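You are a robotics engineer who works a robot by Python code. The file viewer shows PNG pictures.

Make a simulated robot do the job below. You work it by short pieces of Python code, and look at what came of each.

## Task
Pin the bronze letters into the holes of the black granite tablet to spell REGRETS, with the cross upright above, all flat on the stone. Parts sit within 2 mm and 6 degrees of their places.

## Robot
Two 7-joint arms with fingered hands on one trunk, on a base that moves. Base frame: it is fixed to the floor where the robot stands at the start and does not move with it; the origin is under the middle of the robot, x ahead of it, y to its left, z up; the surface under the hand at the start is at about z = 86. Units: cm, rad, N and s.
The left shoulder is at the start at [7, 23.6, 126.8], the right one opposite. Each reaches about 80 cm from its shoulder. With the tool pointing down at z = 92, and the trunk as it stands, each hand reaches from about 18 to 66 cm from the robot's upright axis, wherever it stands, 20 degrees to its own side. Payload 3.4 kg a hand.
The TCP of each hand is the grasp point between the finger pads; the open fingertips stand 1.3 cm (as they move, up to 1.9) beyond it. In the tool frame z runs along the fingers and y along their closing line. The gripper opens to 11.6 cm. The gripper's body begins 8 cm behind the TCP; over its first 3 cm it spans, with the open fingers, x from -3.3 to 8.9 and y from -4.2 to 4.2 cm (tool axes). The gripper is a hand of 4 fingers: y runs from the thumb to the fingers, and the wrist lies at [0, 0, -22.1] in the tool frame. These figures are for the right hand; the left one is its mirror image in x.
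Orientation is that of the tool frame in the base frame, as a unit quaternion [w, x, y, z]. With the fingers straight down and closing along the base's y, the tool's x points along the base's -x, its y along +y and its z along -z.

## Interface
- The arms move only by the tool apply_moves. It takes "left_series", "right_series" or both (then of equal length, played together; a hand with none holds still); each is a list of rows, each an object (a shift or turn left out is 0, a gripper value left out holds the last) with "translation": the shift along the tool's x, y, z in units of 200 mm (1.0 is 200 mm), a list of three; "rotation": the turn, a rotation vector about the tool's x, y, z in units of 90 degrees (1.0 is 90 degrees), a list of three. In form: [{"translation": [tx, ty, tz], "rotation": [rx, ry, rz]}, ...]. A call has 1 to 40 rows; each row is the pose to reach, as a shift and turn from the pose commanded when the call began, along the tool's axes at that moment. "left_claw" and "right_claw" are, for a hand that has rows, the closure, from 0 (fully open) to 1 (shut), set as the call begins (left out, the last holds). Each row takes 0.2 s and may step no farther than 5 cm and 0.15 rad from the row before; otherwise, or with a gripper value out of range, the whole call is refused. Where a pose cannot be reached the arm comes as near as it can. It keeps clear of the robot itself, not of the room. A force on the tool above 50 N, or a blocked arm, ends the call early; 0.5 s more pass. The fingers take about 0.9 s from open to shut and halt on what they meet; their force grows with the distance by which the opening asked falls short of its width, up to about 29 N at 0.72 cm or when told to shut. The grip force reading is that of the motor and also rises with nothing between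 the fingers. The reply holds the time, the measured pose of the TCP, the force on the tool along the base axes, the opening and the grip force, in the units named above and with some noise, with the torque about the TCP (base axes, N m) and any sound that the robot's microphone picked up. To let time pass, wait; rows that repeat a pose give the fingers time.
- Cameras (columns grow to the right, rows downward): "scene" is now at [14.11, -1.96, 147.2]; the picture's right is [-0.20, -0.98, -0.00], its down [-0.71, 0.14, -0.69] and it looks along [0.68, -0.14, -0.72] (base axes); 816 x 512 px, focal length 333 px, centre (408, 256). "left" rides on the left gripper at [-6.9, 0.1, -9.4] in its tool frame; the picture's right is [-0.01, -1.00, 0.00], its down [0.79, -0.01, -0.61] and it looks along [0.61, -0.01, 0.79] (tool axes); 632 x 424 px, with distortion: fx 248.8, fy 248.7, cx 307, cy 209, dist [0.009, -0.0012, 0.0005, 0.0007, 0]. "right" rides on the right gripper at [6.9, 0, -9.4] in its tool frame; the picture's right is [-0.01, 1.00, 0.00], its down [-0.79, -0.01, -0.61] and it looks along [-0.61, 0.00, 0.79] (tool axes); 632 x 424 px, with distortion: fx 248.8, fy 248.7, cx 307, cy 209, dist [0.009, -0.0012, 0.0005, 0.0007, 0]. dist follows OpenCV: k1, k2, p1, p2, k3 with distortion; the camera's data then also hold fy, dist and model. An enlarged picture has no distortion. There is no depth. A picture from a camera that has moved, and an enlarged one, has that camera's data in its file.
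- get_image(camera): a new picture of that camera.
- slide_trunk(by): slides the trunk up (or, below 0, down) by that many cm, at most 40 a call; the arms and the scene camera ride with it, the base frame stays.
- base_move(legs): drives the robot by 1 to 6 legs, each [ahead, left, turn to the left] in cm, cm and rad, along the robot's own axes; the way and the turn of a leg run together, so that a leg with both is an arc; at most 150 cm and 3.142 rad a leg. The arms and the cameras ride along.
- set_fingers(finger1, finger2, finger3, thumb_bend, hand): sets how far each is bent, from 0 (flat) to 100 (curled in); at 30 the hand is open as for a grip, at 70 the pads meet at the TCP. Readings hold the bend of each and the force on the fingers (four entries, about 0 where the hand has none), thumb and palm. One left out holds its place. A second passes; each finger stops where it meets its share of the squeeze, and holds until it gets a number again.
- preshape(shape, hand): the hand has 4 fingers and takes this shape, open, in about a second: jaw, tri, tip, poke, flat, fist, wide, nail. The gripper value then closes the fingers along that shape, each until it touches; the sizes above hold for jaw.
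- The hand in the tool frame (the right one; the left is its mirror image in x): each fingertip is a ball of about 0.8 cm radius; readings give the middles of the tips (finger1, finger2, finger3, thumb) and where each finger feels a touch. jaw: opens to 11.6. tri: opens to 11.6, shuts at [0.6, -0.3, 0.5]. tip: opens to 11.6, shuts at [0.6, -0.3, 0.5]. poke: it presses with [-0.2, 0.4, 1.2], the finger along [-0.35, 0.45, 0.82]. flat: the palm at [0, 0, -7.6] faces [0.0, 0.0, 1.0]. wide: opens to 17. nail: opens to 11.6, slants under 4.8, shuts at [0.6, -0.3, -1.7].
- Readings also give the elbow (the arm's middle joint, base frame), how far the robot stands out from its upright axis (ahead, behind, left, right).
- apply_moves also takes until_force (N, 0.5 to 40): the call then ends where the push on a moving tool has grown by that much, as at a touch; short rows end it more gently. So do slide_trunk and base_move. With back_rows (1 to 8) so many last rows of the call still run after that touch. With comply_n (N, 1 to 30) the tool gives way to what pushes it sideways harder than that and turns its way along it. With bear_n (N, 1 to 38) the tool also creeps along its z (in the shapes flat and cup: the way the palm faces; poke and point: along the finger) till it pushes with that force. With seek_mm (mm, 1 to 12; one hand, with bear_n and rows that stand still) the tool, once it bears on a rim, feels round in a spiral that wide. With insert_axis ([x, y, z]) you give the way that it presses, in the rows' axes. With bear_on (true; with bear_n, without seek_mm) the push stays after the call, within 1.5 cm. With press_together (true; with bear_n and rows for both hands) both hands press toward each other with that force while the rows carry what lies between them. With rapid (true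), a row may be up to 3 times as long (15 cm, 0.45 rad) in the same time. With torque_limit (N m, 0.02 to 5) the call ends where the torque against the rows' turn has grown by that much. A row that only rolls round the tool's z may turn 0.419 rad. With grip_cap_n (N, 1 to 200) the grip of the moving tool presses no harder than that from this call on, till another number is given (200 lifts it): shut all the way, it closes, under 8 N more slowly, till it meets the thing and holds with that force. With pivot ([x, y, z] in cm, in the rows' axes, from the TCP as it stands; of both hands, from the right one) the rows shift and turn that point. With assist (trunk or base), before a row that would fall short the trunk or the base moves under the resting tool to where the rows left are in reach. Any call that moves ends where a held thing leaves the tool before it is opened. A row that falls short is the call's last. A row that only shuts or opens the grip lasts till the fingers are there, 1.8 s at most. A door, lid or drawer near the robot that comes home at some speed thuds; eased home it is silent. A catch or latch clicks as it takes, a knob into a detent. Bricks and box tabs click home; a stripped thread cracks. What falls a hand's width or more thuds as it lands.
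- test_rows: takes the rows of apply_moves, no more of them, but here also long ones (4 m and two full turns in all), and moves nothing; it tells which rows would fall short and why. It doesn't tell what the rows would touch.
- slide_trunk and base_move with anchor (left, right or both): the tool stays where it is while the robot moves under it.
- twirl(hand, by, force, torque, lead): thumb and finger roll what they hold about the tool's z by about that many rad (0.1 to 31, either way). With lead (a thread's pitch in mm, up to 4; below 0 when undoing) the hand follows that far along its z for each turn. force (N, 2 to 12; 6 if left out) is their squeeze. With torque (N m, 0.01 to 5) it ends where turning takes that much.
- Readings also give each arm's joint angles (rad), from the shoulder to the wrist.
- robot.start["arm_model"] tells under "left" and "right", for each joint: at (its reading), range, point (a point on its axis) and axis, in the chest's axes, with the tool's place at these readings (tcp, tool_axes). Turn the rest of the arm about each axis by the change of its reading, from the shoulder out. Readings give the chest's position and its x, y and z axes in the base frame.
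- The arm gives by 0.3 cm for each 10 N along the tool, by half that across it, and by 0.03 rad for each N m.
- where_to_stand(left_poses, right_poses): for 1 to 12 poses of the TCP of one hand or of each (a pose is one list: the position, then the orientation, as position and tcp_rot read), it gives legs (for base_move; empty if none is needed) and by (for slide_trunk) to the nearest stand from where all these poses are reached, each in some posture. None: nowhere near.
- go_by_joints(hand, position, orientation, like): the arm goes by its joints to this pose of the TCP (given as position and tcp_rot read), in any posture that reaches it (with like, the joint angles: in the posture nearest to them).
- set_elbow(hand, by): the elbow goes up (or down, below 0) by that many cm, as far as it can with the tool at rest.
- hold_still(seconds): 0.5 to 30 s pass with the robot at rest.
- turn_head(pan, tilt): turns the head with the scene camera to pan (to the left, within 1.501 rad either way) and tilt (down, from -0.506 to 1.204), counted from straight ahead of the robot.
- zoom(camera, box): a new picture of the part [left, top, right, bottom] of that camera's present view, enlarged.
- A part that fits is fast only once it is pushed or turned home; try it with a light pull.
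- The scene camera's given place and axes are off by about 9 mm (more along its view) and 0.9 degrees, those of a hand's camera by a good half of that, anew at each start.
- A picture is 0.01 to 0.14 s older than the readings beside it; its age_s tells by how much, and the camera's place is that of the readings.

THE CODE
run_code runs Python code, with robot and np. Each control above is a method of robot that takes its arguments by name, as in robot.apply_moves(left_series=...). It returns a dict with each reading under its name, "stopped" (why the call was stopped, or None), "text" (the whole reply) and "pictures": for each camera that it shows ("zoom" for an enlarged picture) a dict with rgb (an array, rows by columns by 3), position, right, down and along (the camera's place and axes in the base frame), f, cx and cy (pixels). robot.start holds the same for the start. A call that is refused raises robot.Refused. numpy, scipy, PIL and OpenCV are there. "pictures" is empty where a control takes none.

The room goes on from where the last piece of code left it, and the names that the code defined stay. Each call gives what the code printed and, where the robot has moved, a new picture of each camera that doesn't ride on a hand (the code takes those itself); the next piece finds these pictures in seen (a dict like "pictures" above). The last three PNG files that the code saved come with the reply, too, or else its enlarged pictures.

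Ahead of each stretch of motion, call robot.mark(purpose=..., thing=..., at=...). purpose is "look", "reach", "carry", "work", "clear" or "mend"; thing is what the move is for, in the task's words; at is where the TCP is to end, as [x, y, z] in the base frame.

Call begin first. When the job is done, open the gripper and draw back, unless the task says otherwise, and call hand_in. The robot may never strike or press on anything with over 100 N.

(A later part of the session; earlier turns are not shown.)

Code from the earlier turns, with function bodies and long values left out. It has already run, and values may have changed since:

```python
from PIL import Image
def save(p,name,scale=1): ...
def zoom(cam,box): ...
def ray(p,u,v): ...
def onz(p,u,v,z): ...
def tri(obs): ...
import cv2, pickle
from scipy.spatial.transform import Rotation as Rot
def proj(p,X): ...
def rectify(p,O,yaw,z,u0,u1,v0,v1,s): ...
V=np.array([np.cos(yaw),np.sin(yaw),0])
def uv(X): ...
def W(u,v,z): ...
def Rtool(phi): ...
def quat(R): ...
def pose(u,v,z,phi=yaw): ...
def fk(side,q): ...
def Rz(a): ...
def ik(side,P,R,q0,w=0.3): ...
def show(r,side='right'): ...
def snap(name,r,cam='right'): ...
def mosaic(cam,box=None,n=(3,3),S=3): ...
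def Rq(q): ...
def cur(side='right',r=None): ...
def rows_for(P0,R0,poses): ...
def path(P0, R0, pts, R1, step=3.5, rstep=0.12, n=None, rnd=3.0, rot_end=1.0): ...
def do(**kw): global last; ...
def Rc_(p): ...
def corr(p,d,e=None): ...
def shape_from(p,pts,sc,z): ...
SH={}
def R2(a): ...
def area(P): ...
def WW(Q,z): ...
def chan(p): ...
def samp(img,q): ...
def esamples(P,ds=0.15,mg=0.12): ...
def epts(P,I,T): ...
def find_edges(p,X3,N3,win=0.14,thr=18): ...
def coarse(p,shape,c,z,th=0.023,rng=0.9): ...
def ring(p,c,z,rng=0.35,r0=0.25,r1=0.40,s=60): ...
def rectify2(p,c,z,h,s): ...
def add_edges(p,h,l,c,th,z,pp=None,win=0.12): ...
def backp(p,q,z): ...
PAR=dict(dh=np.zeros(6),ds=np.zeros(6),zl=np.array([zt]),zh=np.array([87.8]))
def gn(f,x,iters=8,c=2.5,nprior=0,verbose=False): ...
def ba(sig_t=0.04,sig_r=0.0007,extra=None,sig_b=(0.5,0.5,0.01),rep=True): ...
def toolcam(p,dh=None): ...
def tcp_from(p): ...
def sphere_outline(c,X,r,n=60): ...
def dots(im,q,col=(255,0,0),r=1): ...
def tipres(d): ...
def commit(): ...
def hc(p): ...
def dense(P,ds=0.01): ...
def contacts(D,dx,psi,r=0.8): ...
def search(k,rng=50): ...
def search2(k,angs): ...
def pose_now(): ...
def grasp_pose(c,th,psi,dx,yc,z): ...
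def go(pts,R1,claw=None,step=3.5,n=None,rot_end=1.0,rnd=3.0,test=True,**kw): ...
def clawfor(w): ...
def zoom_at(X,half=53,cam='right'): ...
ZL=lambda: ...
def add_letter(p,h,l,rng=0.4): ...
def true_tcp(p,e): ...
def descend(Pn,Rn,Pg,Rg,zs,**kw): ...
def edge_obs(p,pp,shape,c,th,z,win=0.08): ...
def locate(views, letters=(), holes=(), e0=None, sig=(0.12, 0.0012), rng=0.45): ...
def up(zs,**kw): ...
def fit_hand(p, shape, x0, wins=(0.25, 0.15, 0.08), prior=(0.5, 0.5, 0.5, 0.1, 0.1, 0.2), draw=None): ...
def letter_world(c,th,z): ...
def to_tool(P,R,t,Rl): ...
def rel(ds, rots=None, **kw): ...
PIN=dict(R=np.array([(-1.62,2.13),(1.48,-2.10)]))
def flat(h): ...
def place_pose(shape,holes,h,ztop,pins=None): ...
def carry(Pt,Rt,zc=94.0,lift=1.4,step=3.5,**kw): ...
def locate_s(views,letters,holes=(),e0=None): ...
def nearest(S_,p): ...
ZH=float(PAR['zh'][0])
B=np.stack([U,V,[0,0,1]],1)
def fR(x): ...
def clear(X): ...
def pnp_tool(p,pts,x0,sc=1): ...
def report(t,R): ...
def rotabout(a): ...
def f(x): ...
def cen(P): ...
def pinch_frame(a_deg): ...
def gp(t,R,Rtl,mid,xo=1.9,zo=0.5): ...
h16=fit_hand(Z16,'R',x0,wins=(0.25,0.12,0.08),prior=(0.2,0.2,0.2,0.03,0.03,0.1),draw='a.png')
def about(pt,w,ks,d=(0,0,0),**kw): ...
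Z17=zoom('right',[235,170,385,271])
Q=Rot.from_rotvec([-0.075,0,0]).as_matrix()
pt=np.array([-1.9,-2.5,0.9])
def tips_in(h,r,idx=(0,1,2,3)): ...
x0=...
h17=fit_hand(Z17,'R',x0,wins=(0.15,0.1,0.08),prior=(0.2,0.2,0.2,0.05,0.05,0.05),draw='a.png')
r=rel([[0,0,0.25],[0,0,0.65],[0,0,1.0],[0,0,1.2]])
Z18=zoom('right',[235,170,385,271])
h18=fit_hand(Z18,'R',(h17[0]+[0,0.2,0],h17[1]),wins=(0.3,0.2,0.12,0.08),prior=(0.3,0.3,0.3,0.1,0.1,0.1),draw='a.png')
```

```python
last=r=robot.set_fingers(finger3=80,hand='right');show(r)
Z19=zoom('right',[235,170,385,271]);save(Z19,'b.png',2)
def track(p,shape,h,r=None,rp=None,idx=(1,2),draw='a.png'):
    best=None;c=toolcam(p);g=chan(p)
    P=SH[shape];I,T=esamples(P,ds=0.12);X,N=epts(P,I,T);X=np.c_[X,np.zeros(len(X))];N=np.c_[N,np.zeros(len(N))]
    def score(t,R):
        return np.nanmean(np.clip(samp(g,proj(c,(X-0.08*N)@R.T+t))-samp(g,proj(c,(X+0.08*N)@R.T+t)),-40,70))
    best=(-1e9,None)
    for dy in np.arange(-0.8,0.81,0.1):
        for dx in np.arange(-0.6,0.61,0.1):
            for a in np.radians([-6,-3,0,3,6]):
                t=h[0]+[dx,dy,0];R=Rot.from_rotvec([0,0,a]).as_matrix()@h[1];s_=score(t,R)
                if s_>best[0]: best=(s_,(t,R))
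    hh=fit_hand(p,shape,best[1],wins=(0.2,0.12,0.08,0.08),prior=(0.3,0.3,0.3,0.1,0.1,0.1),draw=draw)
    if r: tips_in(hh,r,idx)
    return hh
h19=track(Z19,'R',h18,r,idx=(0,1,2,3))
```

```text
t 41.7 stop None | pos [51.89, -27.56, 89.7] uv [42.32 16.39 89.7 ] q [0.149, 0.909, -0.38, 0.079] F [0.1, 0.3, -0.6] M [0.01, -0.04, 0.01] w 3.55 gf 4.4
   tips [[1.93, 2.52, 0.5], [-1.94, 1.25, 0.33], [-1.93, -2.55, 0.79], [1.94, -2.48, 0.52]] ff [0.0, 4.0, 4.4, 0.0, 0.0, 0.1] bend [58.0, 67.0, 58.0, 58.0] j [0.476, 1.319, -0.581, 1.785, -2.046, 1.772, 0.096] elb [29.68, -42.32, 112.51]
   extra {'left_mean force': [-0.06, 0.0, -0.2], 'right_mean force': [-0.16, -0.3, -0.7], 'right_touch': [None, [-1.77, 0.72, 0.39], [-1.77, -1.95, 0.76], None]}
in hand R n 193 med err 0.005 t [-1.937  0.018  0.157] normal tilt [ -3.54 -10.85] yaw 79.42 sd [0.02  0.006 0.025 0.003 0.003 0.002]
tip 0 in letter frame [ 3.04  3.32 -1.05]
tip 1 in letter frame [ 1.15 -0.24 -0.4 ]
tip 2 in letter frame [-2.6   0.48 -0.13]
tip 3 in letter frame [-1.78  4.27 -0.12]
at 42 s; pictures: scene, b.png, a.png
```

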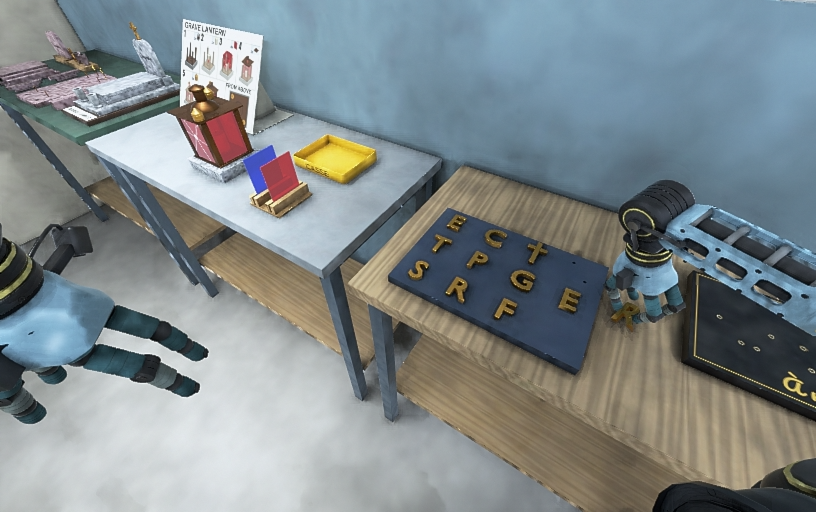

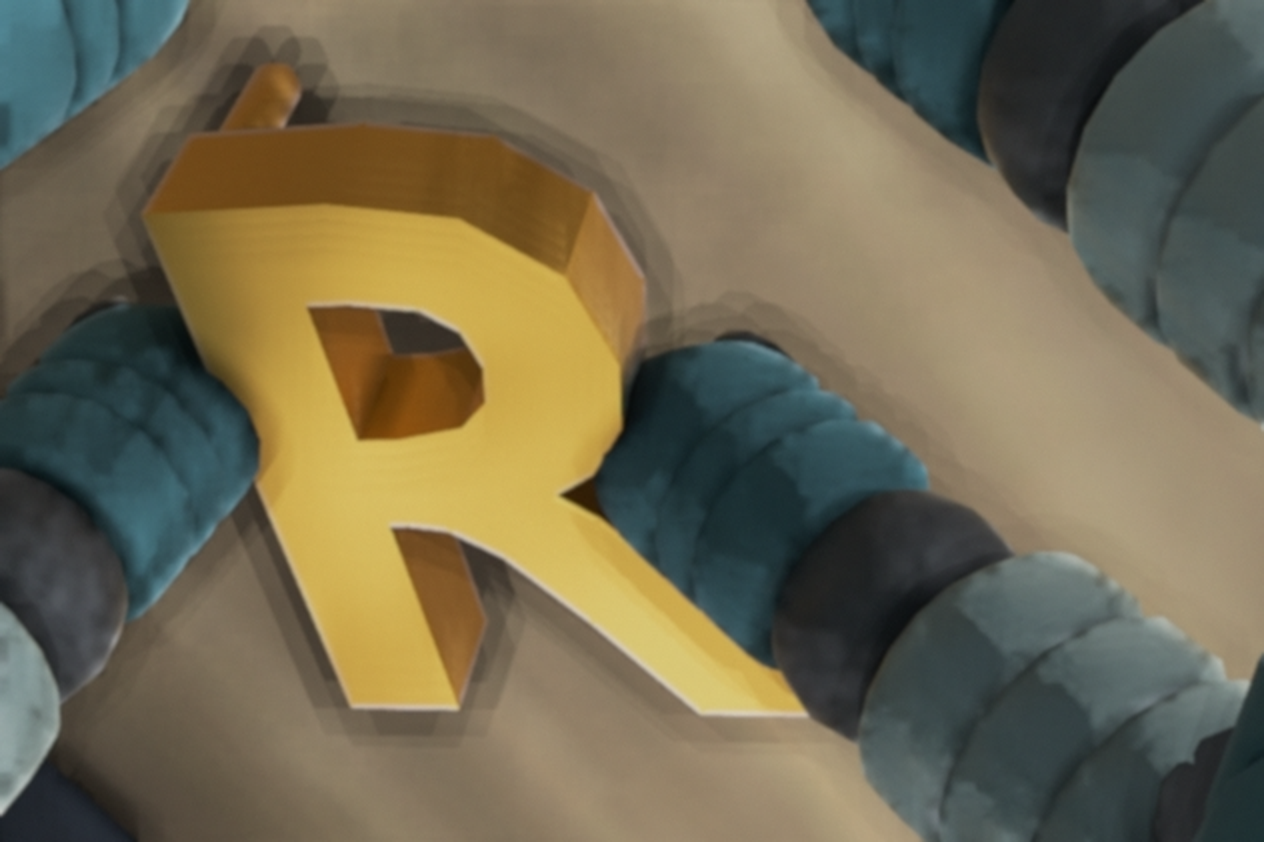

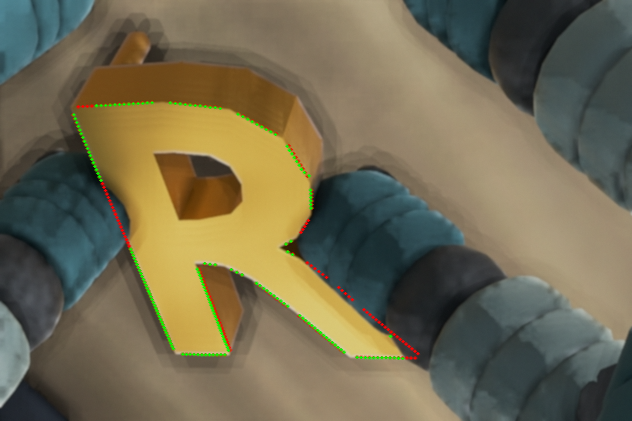

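```python
def place_pose(shape,holes,h,ztop,level=True,pins=None,H=None):
    pins=PIN[shape] if pins is None else pins
    H=np.array([PAR['H'+k][:2] for k in holes]) if H is None else H
    dp=pins[1]-pins[0];dh=H[1]-H[0]
    th=np.arctan2(dh[1],dh[0])-np.arctan2(dp[1],dp[0]);th=(th+np.pi)%(2*np.pi)-np.pi
    c=H.mean(0)-R2(th)@pins.mean(0)
    t,Rl=letter_world(c,th,ztop);th_,Rh=h if level else flat(h)
    R=Rl@Rh.T;return t-R@th_,R,c,th
Pt,Rt,c,th=place_pose('R',['t1','b1'],h19,91.3);print(uv(Pt),B.T@Rt[:,2])
P0,R0=pose_now()
ps=path(P0,R0,[np.r_[P0[:2],92.9],np.r_[Pt[:2],92.9],Pt],Rt,step=2.6,rnd=2.0)
for P,R in ps: print(uv(P).round(1),[ (uv(P+R@(h19[0]+h19[1]@np.r_[p,-2.1]))[[0,2]]).round(1).tolist() for p in PIN['R']])
rows=rows_for(P0,R0,ps);t=robot.test_rows(right_series=rows)['text'];print(t[:100]);assert t.startswith('every')
r=do(right_series=rows)
V20=mosaic('right',[0,0,632,340],(3,3),3);Z20=zoom('right',[235,170,385,271]);save(V20,'b.png',0.7)
h20=track(Z20,'R',h19,r)
ALLH=[k[1:] for k in PAR if k[0]=='H']
e20,P20,R20,HO=locate([V20],[],ALLH)
```

```text
[57.587 23.717 91.338] [-0.197 -0.029 -0.98 ]
[42.5 16.3 90.7] [[41.9, 88.1], [43.1, 88.4]]
[42.7 16.5 92.3] [[42.0, 89.6], [43.4, 90.0]]
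[44.2 17.2 92.9] [[43.4, 90.3], [45.0, 90.6]]
[46.2 18.2 92.9] [[45.2, 90.3], [47.0, 90.7]]
[48.3 19.2 92.9] [[47.1, 90.3], [49.2, 90.7]]
[50.5 20.3 92.9] [[49.1, 90.4], [51.4, 90.7]]
[52.6 21.3 92.9] [[51.0, 90.5], [53.6, 90.7]]
[54.6 22.2 92.9] [[52.8, 90.6], [55.6, 90.7]]
[56.3 23.1 92.9] [[54.5, 90.6], [57.4, 90.8]]
[57.5 23.7 92.4] [[55.6, 90.3], [58.7, 90.3]]
[57.6 23.7 91.3] [[55.6, 89.2], [58.8, 89.2]]
every row is in reach
right fingertips at the last pose, as now bent (base frame): [[56.7, -46.9, 90
t 44.6 stop None | pos [56.06, -43.97, 91.17] uv [57.45 23.99 91.17] q [-0.1, 0.976, -0.191, -0.008] F [0.0, 0.5, -1.6] M [0.0, 0.03, 0.03] w 3.55 gf 4.5
   tips [[1.93, 2.52, 0.5], [-1.94, 1.25, 0.33], [-1.93, -2.55, 0.79], [1.94, -2.48, 0.52]] ff [0.0, 4.3, 4.1, 0.1, 0.1, 0.1] bend [58.0, 67.0, 58.0, 58.0] j [0.45, 1.719, -0.853, 1.169, -1.072, 1.244, -1.239] elb [25.96, -46.06, 121.24]
   extra {'right_touch': [None, [-1.86, 0.63, 0.36], [-1.85, -1.85, 0.71], None], "right joints allow a turn about the tool's z of": [5.061, -1.745]}
in hand R n 194 med err 0.004 t [-1.927  0.041  0.178] normal tilt [ -5.15 -10.52] yaw 79.49 sd [0.021 0.006 0.025 0.003 0.003 0.002]
tip 1 in letter frame [ 1.13 -0.25 -0.37]
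tip 2 in letter frame [-2.62  0.46 -0.12]
locate [] ['t1', 't2', 't3', 'b2', 'b3', 't4'] e [-0.143  0.187  0.064  0.     0.     0.   ] rms 0.15 tcp [57.483 23.815 91.218] sd [0.018 0.02  0.018]
at 45 s; pictures: scene, b.png, a.png
```

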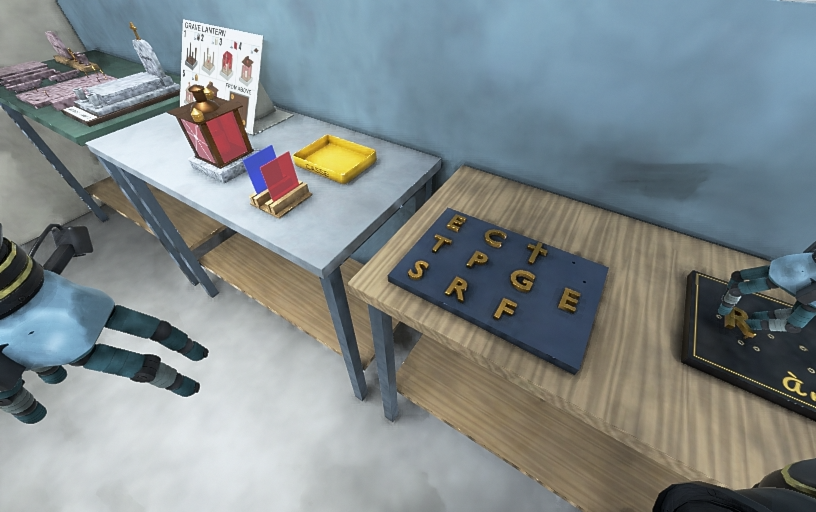

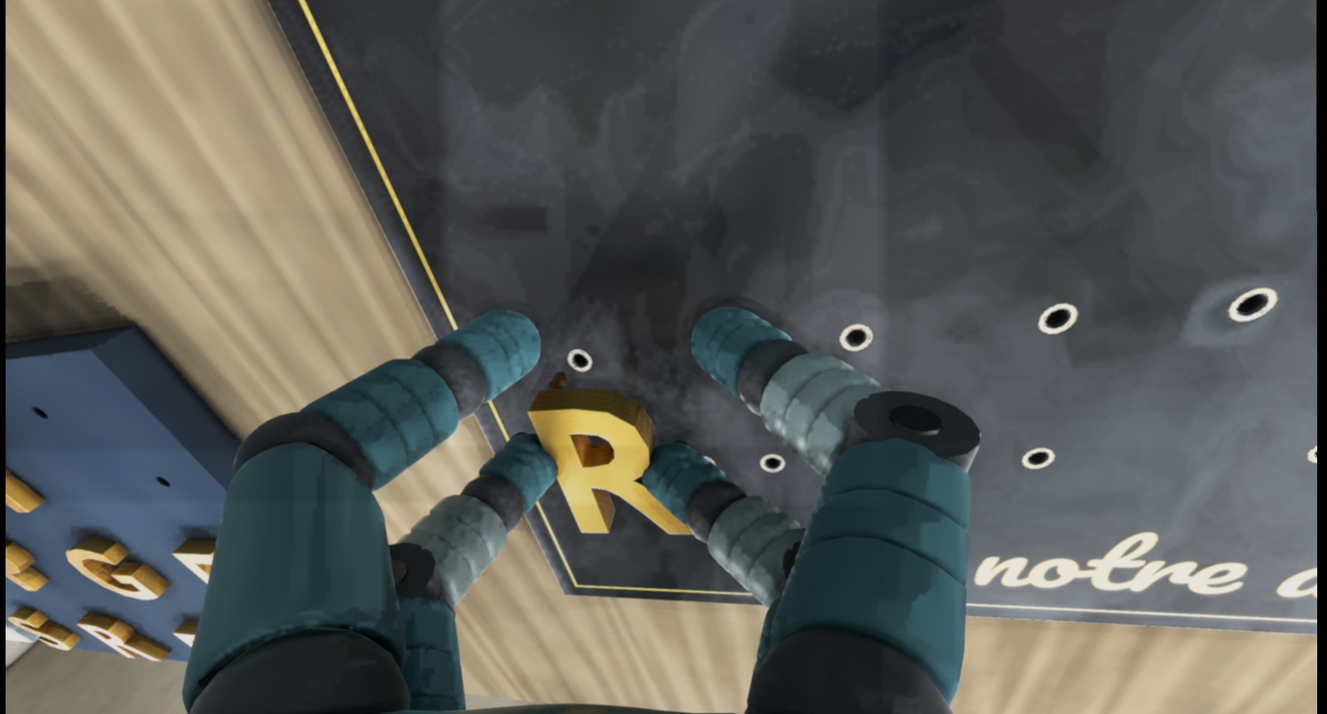

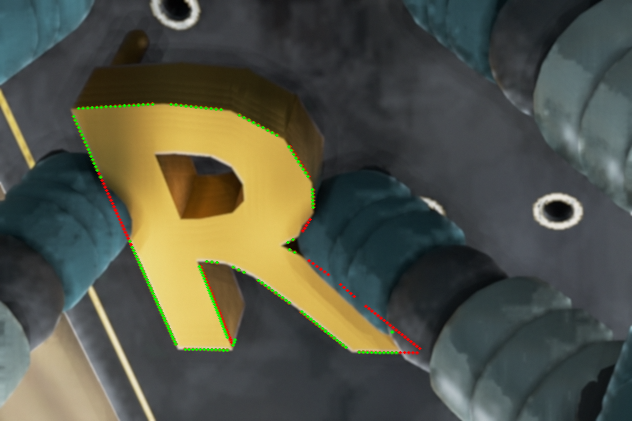

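```python
def overlay(p,h,shape,e=None,holes=(),name='a.png',sc=2):
    im=cv2.resize(p['rgb'],None,fx=sc,fy=sc,interpolation=cv2.INTER_CUBIC);c=toolcam(p)
    for pin in PIN[shape]:
        a=np.linspace(0,2*np.pi,24,endpoint=False)
        for z in(-0.9,-1.85): dots(im,sc*proj(c,np.c_[pin[0]+0.2*np.cos(a),pin[1]+0.2*np.sin(a),np.full(24,z)]@h[1].T+h[0]),(255,0,0))
        dots(im,sc*proj(c,h[1]@np.r_[pin,-2.1]+h[0]),(0,255,255),2)
    if e is not None:
        cw=corr(p,PAR['dh'],e)
        for k in holes: dots(im,sc*proj(cw,WW(PAR['H'+k],PAR['zh'][0])),(0,255,0),2)
    Image.fromarray(im).save(name)
def pins_world(P,R,h,shape): return np.array([uv(P+R@(h[0]+h[1]@np.r_[p,-2.1])) for p in PIN[shape]])
Z20b=zoom('right',[240,160,346,231]);overlay(Z20b,h20,'R',e20,['t1','b1','b2'])
print(pins_world(P20,R20,h20,'R'),PAR['Ht1'],PAR['Hb1'])
last=r=robot.set_fingers(finger1=76,hand='right');show(r)
Z21=zoom('right',[235,170,385,271]);h21=track(Z21,'R',h20,r,idx=(0,1,2,3),draw='b.png')
```

```text
[[55.507 24.057 89.12 ]
 [58.666 19.874 88.965]] [55.59  23.878] [58.758 19.694]
t 46.3 stop None | pos [55.94, -43.88, 91.22] uv [57.39 23.86 91.22] q [-0.103, 0.976, -0.193, -0.011] F [-0.9, 0.1, -0.2] M [-0.04, -0.04, 0.0] w 1.14 gf 4.6
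   tips [[1.81, 0.0, -0.09], [-1.94, 1.25, 0.33], [-1.93, -2.55, 0.79], [1.94, -2.48, 0.52]] ff [0.0, 4.2, 4.2, 0.0, 0.0, 0.0] bend [75.0, 67.0, 58.0, 58.0] j [0.452, 1.716, -0.85, 1.164, -1.068, 1.253, -1.241] elb [25.94, -46.0, 121.21]
   extra {'left_mean force': [-0.12, 0.05, -0.09], 'right_mean force': [0.01, 0.12, -0.69], 'right_touch': [None, [-1.87, 0.72, 0.44], [-1.8, -1.91, 0.77], None]}
in hand R n 193 med err 0.004 t [-1.929  0.041  0.182] normal tilt [ -5.16 -10.5 ] yaw 79.49 sd [0.021 0.006 0.025 0.003 0.003 0.002]
tip 0 in letter frame [ 0.68  3.69 -0.06]
tip 1 in letter frame [ 1.13 -0.25 -0.37]
tip 2 in letter frame [-2.62  0.47 -0.12]
tip 3 in letter frame [-1.8   4.26 -0.22]
at 46 s; pictures: scene, a.png, b.png
```

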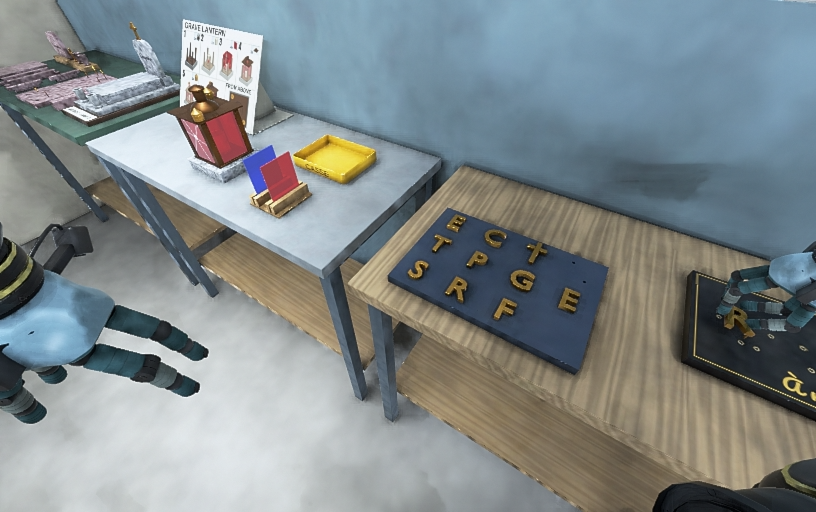

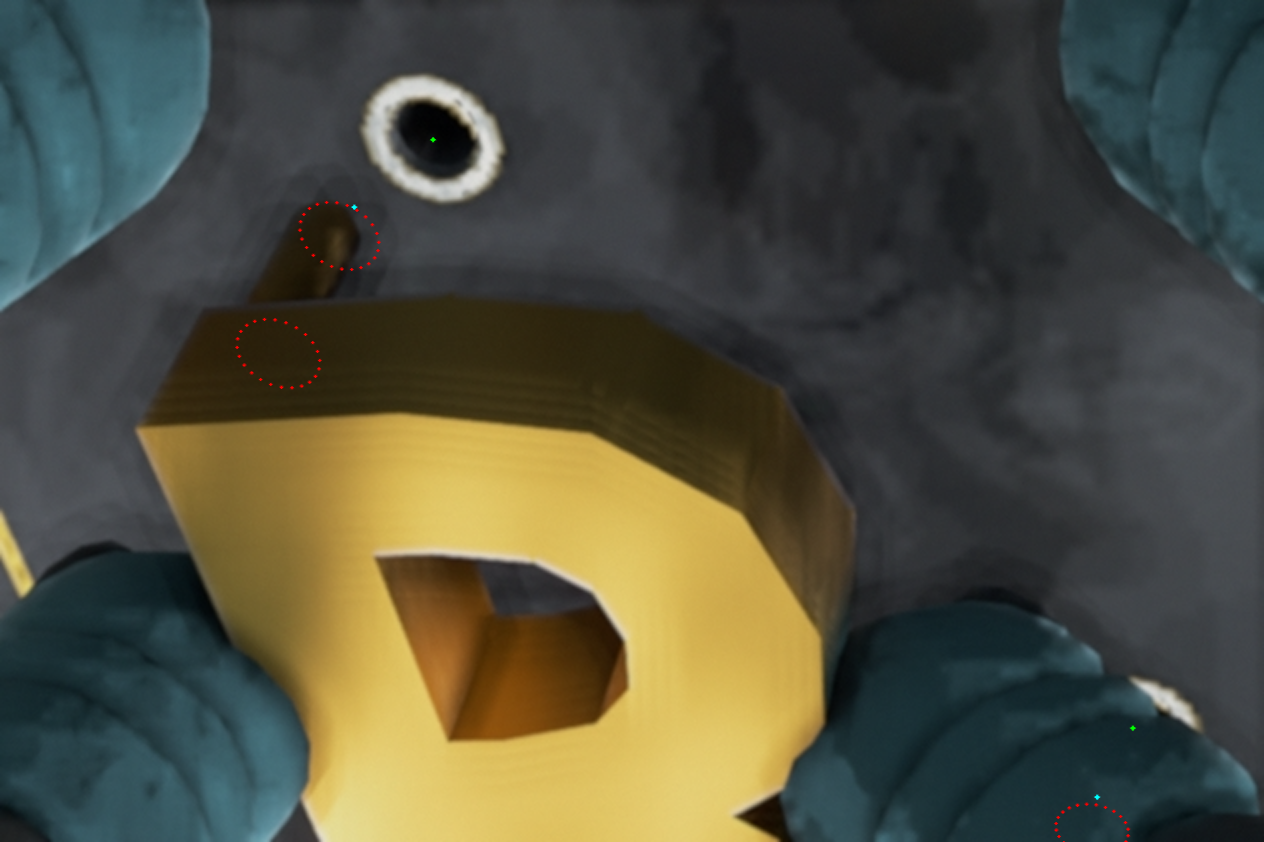

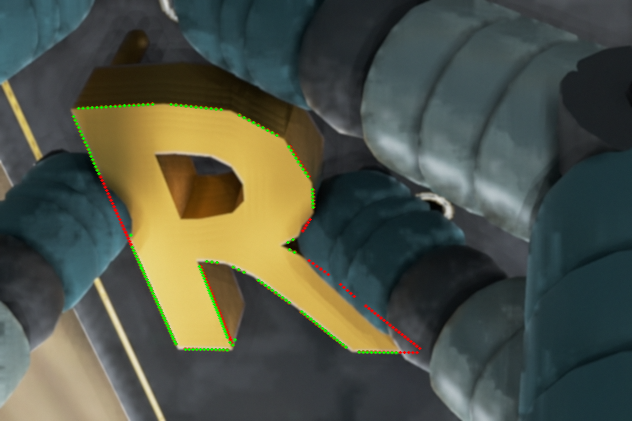

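```python
PIN['R']=np.array([(-1.68,2.11),(1.42,-2.12)])
V21=mosaic('right',[0,0,632,340],(3,3),3)
e21,P21,R21,HO=locate([V21],[],ALLH)
print(pins_world(P21,R21,h21,'R'))
def insert(shape,holes,h,Pn,Rn,heights,level=True,**kw):
    poses=[place_pose(shape,holes,h,ZH+2.1+d,level)[:2] for d in heights]
    return do(right_series=rows_for(Pn,Rn,poses),**kw)
robot.mark(purpose='carry',thing='bronze letter R',at=[float(x) for x in place_pose('R',['t1','b1'],h21,ZH+1.3)[0]])
r=insert('R',['t1','b1'],h21,P21,R21,[0.75,0.5,0.3,0.15,0.03,-0.1,-0.22,-0.34,-0.46,-0.58,-0.7,-0.8],until_force=2.5)
V22=mosaic('right',[0,0,632,340],(3,3),3);Z22=zoom('right',[235,170,385,271]);save(Z22,'b.png',2)
h22=track(Z22,'R',h21,r)
e22,P22,R22,HO=locate([V22],[],ALLH)
print(pins_world(P22,R22,h22,'R'),PAR['Ht1'],PAR['Hb1'])
save(zoom_at(W(57.2,21.8,89),68,'scene'),'c.png',1.5)
```

```text
locate [] ['t2', 't3', 'b3', 't4'] e [-0.264  0.196  0.038  0.     0.    -0.001] rms 0.31 tcp [57.36  23.785 91.286] sd [0.025 0.021 0.032]
[[55.316 24.02  89.199]
 [58.479 19.839 89.043]]
t 49.3 stop stopped in row 12 (right hand): the force on the tool changed by as much as was asked; the commanded pose now lies on the row's line, as far along as the tool got | pos [55.76, -44.22, 89.8] uv [57.76 23.75 89.8 ] q [-0.1, 0.976, -0.194, -0.026] F [1.7, 0.6, -2.0] M [-0.02, -0.03, -0.01] w 1.14 gf 4.2
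   tips [[1.81, 0.0, -0.09], [-1.94, 1.25, 0.33], [-1.93, -2.55, 0.79], [1.94, -2.48, 0.52]] ff [0.1, 3.3, 4.2, 0.1, 0.0, 0.1] bend [75.0, 67.0, 57.0, 58.0] j [0.44, 1.665, -0.833, 1.11, -1.098, 1.285, -1.253] elb [26.72, -45.47, 120.13]
   extra {'right_touch': [None, [-1.85, 0.65, 0.24], [-1.73, -1.94, 0.74], None], "right joints allow a turn about the tool's z of": [4.189, -1.745], 'stopped in row 12 (right hand)': "the force on the tool changed by as much as was asked; the commanded pose now lies on the row's line, as far along as the tool got"}
in hand R n 192 med err 0.004 t [-1.913  0.013  0.195] normal tilt [-5.02 -9.37] yaw 79.37 sd [0.021 0.006 0.026 0.003 0.003 0.002]
tip 1 in letter frame [ 1.17 -0.27 -0.33]
tip 2 in letter frame [-2.59  0.45 -0.16]
locate [] ['t2', 't3', 'b3'] e [-0.099  0.144  0.005  0.     0.    -0.   ] rms 0.09 tcp [57.685 23.604 89.88 ] sd [0.028 0.02  0.035]
[[55.59  23.795 87.795]
 [58.753 19.612 87.734]] [55.59  23.878] [58.758 19.694]
at 49 s; pictures: scene, b.png, a.png, c.png
```

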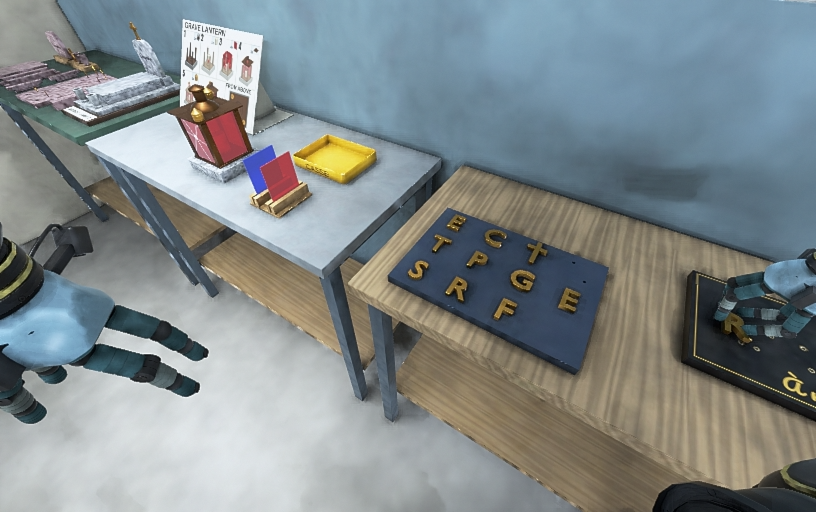

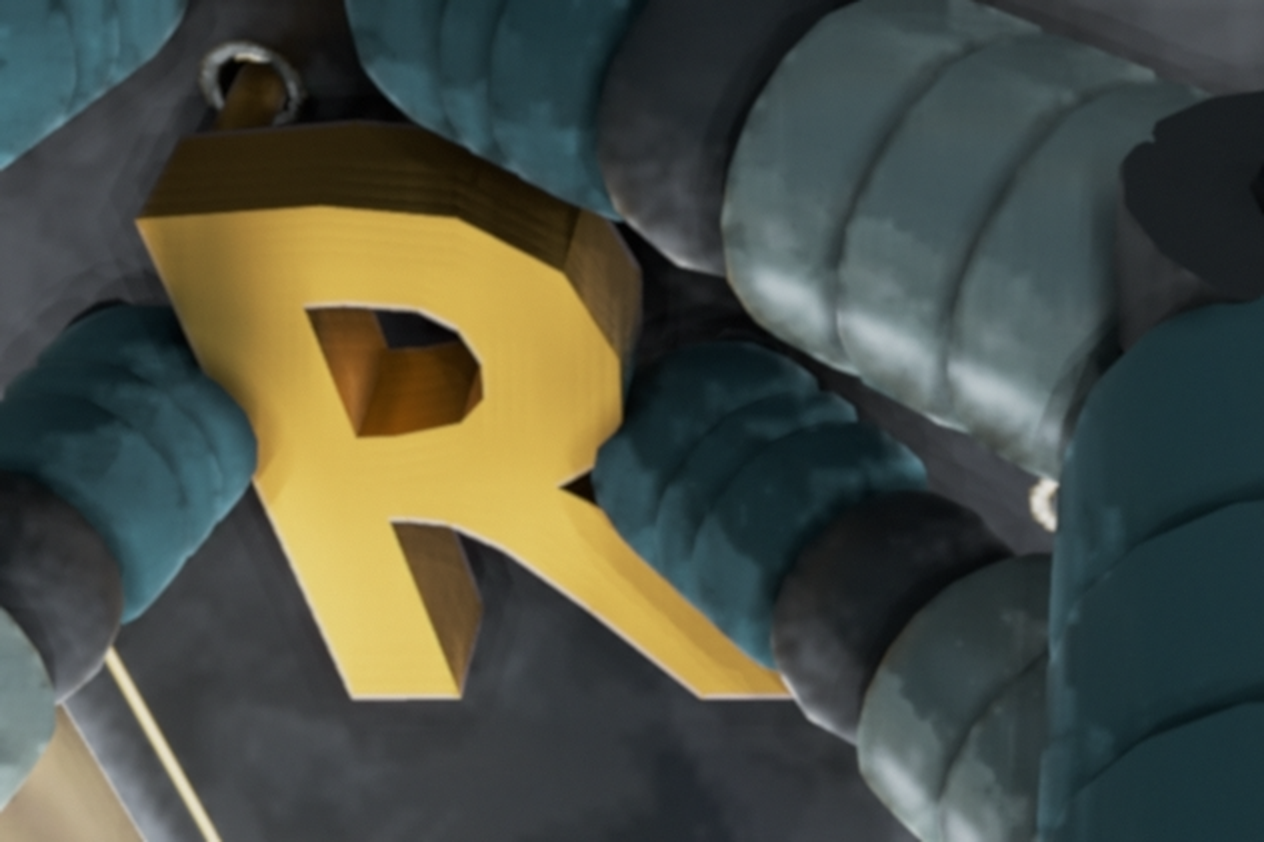

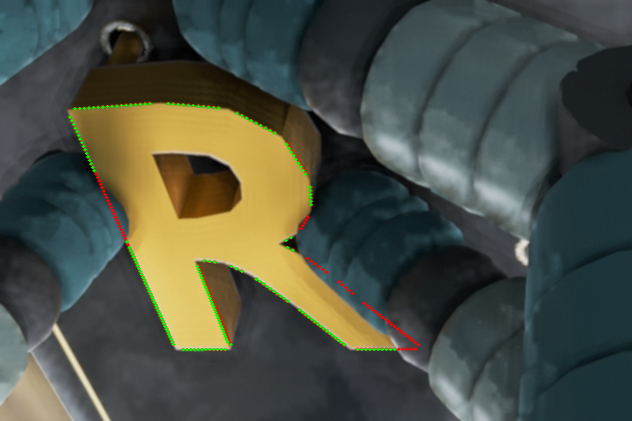

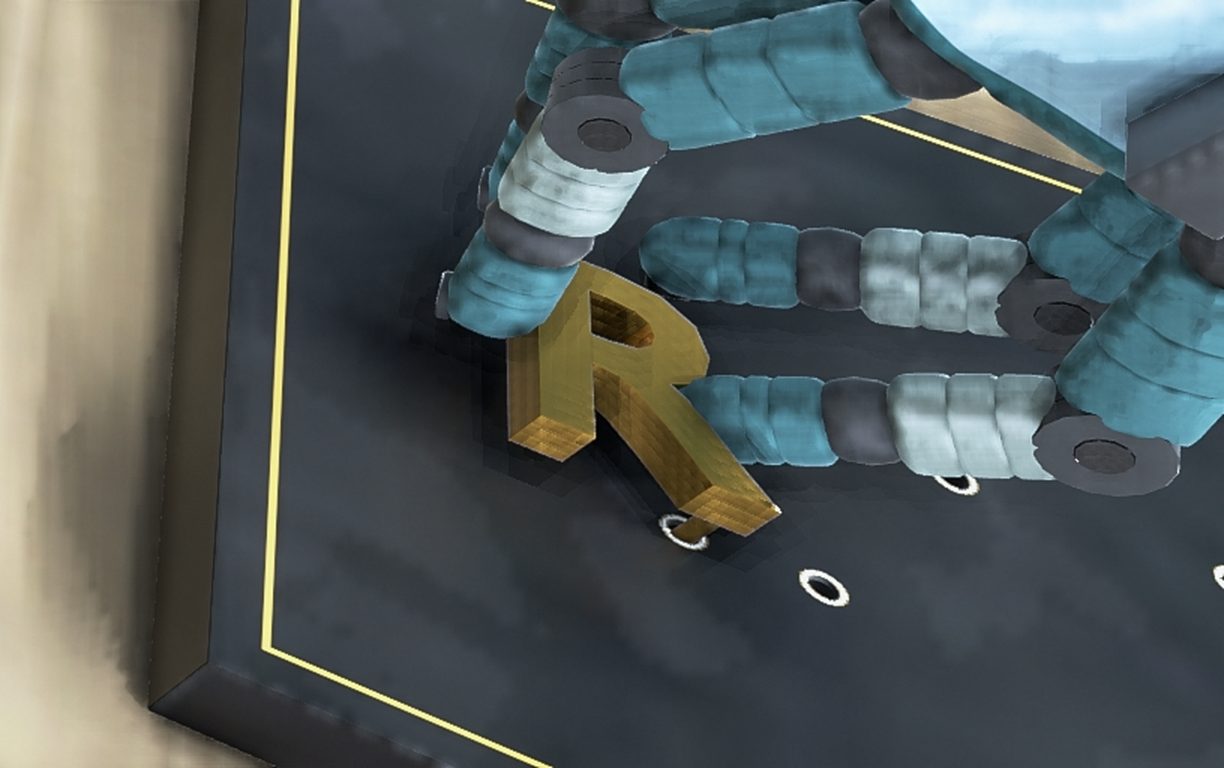

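```python
r=rel([0.07*V+[0,0,-z] for z in(0.08,0.2,0.32,0.42,0.42,0.42)],until_force=4)
V23=mosaic('right',[0,0,632,340],(3,3),3);Z23=zoom('right',[235,170,385,271]);save(Z23,'b.png',2)
h23=track(Z23,'R',h22,r)
e23,P23,R23,HO=locate([V23],[],ALLH)
print(pins_world(P23,R23,h23,'R'),PAR['Ht1'],PAR['Hb1'])
save(zoom_at(W(57.2,21.8,89),68,'scene'),'c.png',1.5)
```

```text
t 50.6 stop None | pos [55.64, -44.33, 89.47] uv [57.89 23.66 89.47] q [-0.1, 0.976, -0.194, -0.027] F [-0.3, 2.0, -0.4] M [0.03, -0.03, 0.0] w 1.14 gf 4.0
   tips [[1.81, 0.0, -0.09], [-1.88, 1.28, 0.19], [-1.94, -2.58, 0.81], [1.94, -2.48, 0.52]] ff [0.0, 3.1, 4.9, 0.0, 0.0, 0.1] bend [75.0, 68.0, 57.0, 58.0] j [0.438, 1.653, -0.834, 1.098, -1.1, 1.283, -1.258] elb [26.72, -45.57, 119.72]
   extra {'left_mean force': [-0.25, -0.07, 0.3], 'right_mean force': [0.58, 2.53, 0.24], 'right_touch': [None, [-1.82, 0.69, 0.36], [-1.63, -1.95, 0.63], None], "right joints allow a turn about the tool's z of": [4.189, -1.745]}
in hand R n 195 med err 0.004 t [-1.918 -0.03   0.169] normal tilt [-3.7  -9.26] yaw 79.35 sd [0.02  0.006 0.025 0.003 0.003 0.002]
tip 1 in letter frame [ 1.27 -0.21 -0.23]
tip 2 in letter frame [-2.58  0.44 -0.22]
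locate [] ['t2', 't3', 'b3'] e [-0.118  0.215  0.065  0.     0.    -0.   ] rms 0.15 tcp [57.726 23.618 89.415] sd [0.028 0.02  0.034]
[[55.582 23.761 87.326]
 [58.753 19.583 87.347]] [55.59  23.878] [58.758 19.694]
at 51 s; pictures: scene, b.png, a.png, c.png
```

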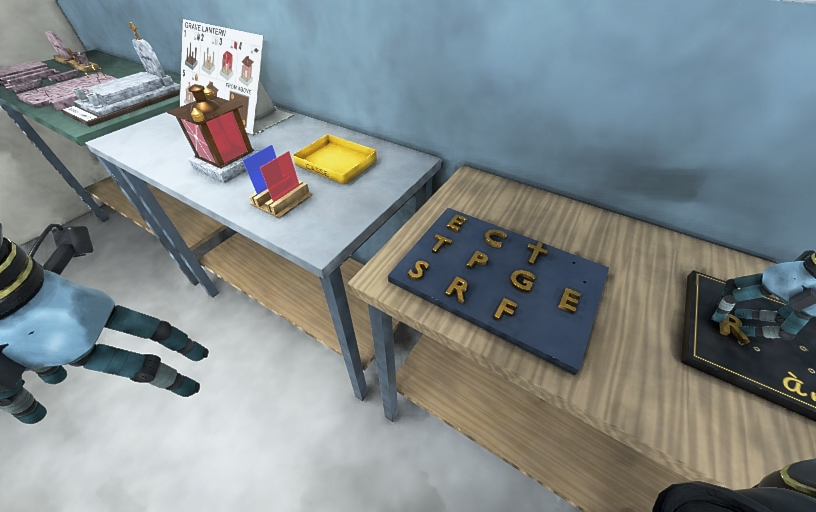

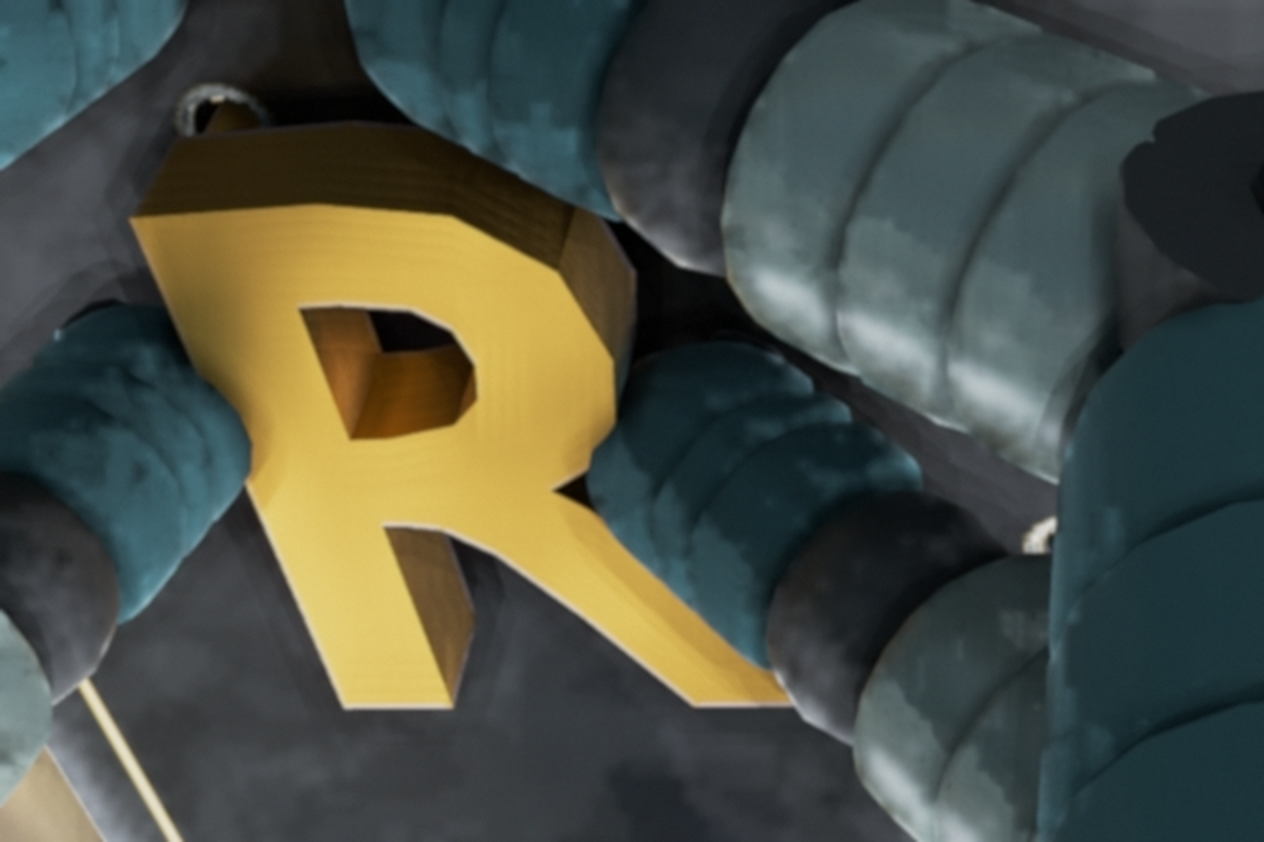

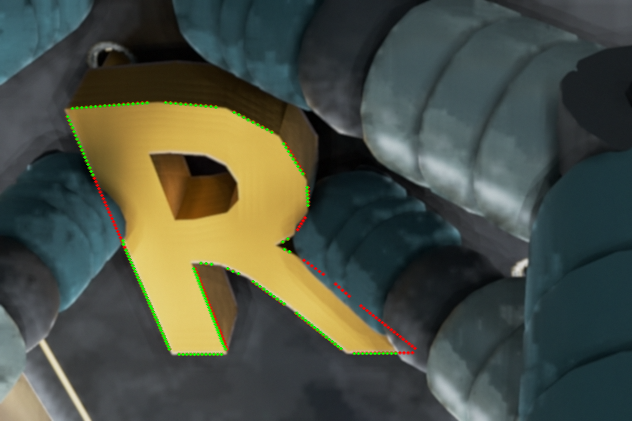

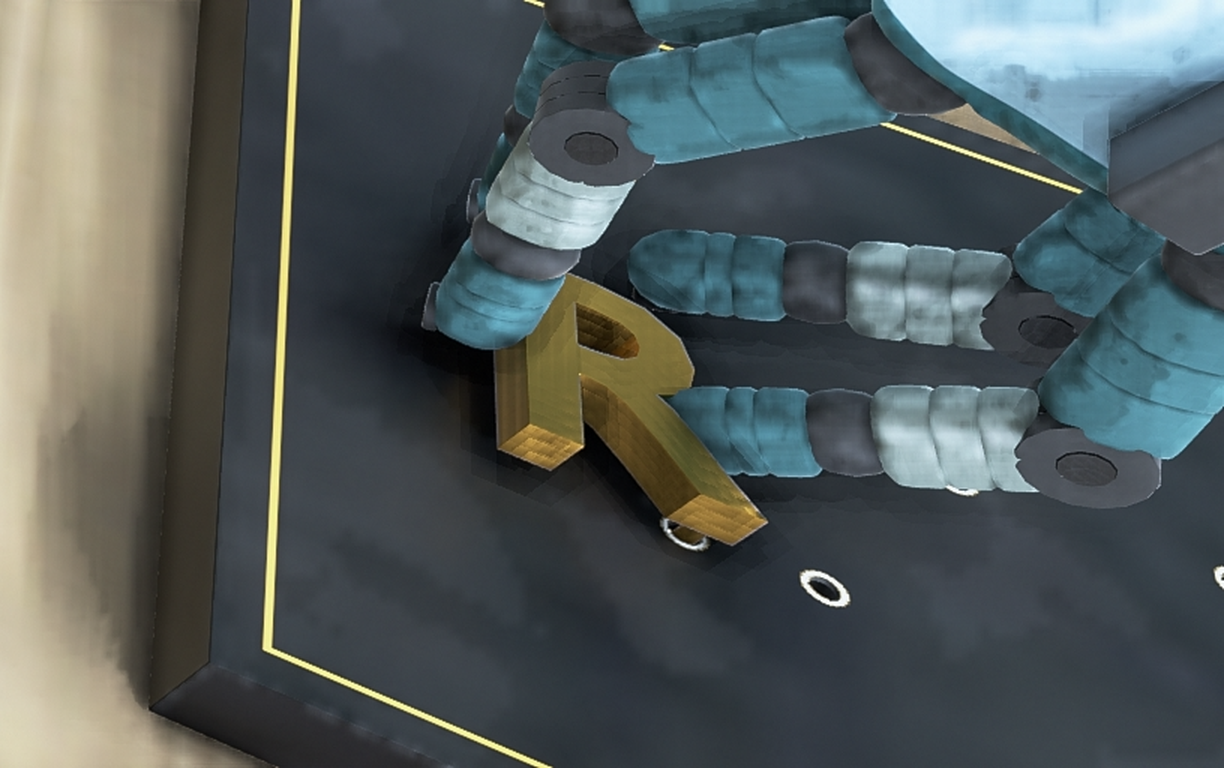

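```python
robot.mark(purpose='clear',thing='bronze letter R',at=[float(x) for x in P23+[0,0,1.5]])
last=r=robot.set_fingers(finger2=65,finger3=53,hand='right');show(r)
Z24=zoom('right',[235,170,385,271]);save(Z24,'b.png',2)
h24=track(Z24,'R',(h23[0]+[0,0,0.15],h23[1]),r)
V24=mosaic('right',[0,0,632,340],(3,3),3)
e24,P24,R24,HO=locate([V24],[],ALLH)
print(pins_world(P24,R24,h24,'R'),uv(P24+R24@h24[0]))
save(zoom_at(W(57.2,21.8,89),68,'scene'),'c.png',1.5)
```

```text
t 52.0 stop None | pos [55.61, -44.43, 89.34] uv [58.   23.65 89.34] q [-0.099, 0.976, -0.194, -0.027] F [-1.0, -1.3, 3.2] M [0.02, 0.05, 0.01] w 0.98 gf 2.1
   tips [[1.89, -0.15, -0.29], [-1.96, 1.18, 0.38], [-1.85, -3.13, 0.64], [1.94, -2.48, 0.52]] ff [0.0, 3.1, 0.0, 0.0, 0.1, 0.1] bend [76.0, 67.0, 53.0, 58.0] j [0.438, 1.651, -0.831, 1.096, -1.107, 1.286, -1.258] elb [27.03, -45.85, 119.79]
   extra {'left_mean force': [-0.06, 0.08, 0.05], 'right_mean force': [-0.2, -0.08, 1.27], 'right_touch': [None, [-1.43, 1.26, 1.17], None, None]}
in hand R n 212 med err 0.003 t [-1.889 -0.154  0.724] normal tilt [ -5.24 -10.22] yaw 79.28 sd [0.021 0.006 0.027 0.003 0.003 0.002]
tip 1 in letter frame [ 1.34 -0.31  0.11]
tip 2 in letter frame [-2.85  0.63  0.61]
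locate [] ['t2', 't3', 'b3'] e [-0.138  0.044  0.037  0.     0.    -0.   ] rms 0.21 tcp [57.819 23.612 89.496] sd [0.028 0.02  0.035]
[[55.497 23.814 86.891]
 [58.675 19.642 86.894]] [57.22  21.74  88.992]
at 52 s; pictures: scene, b.png, a.png, c.png
```

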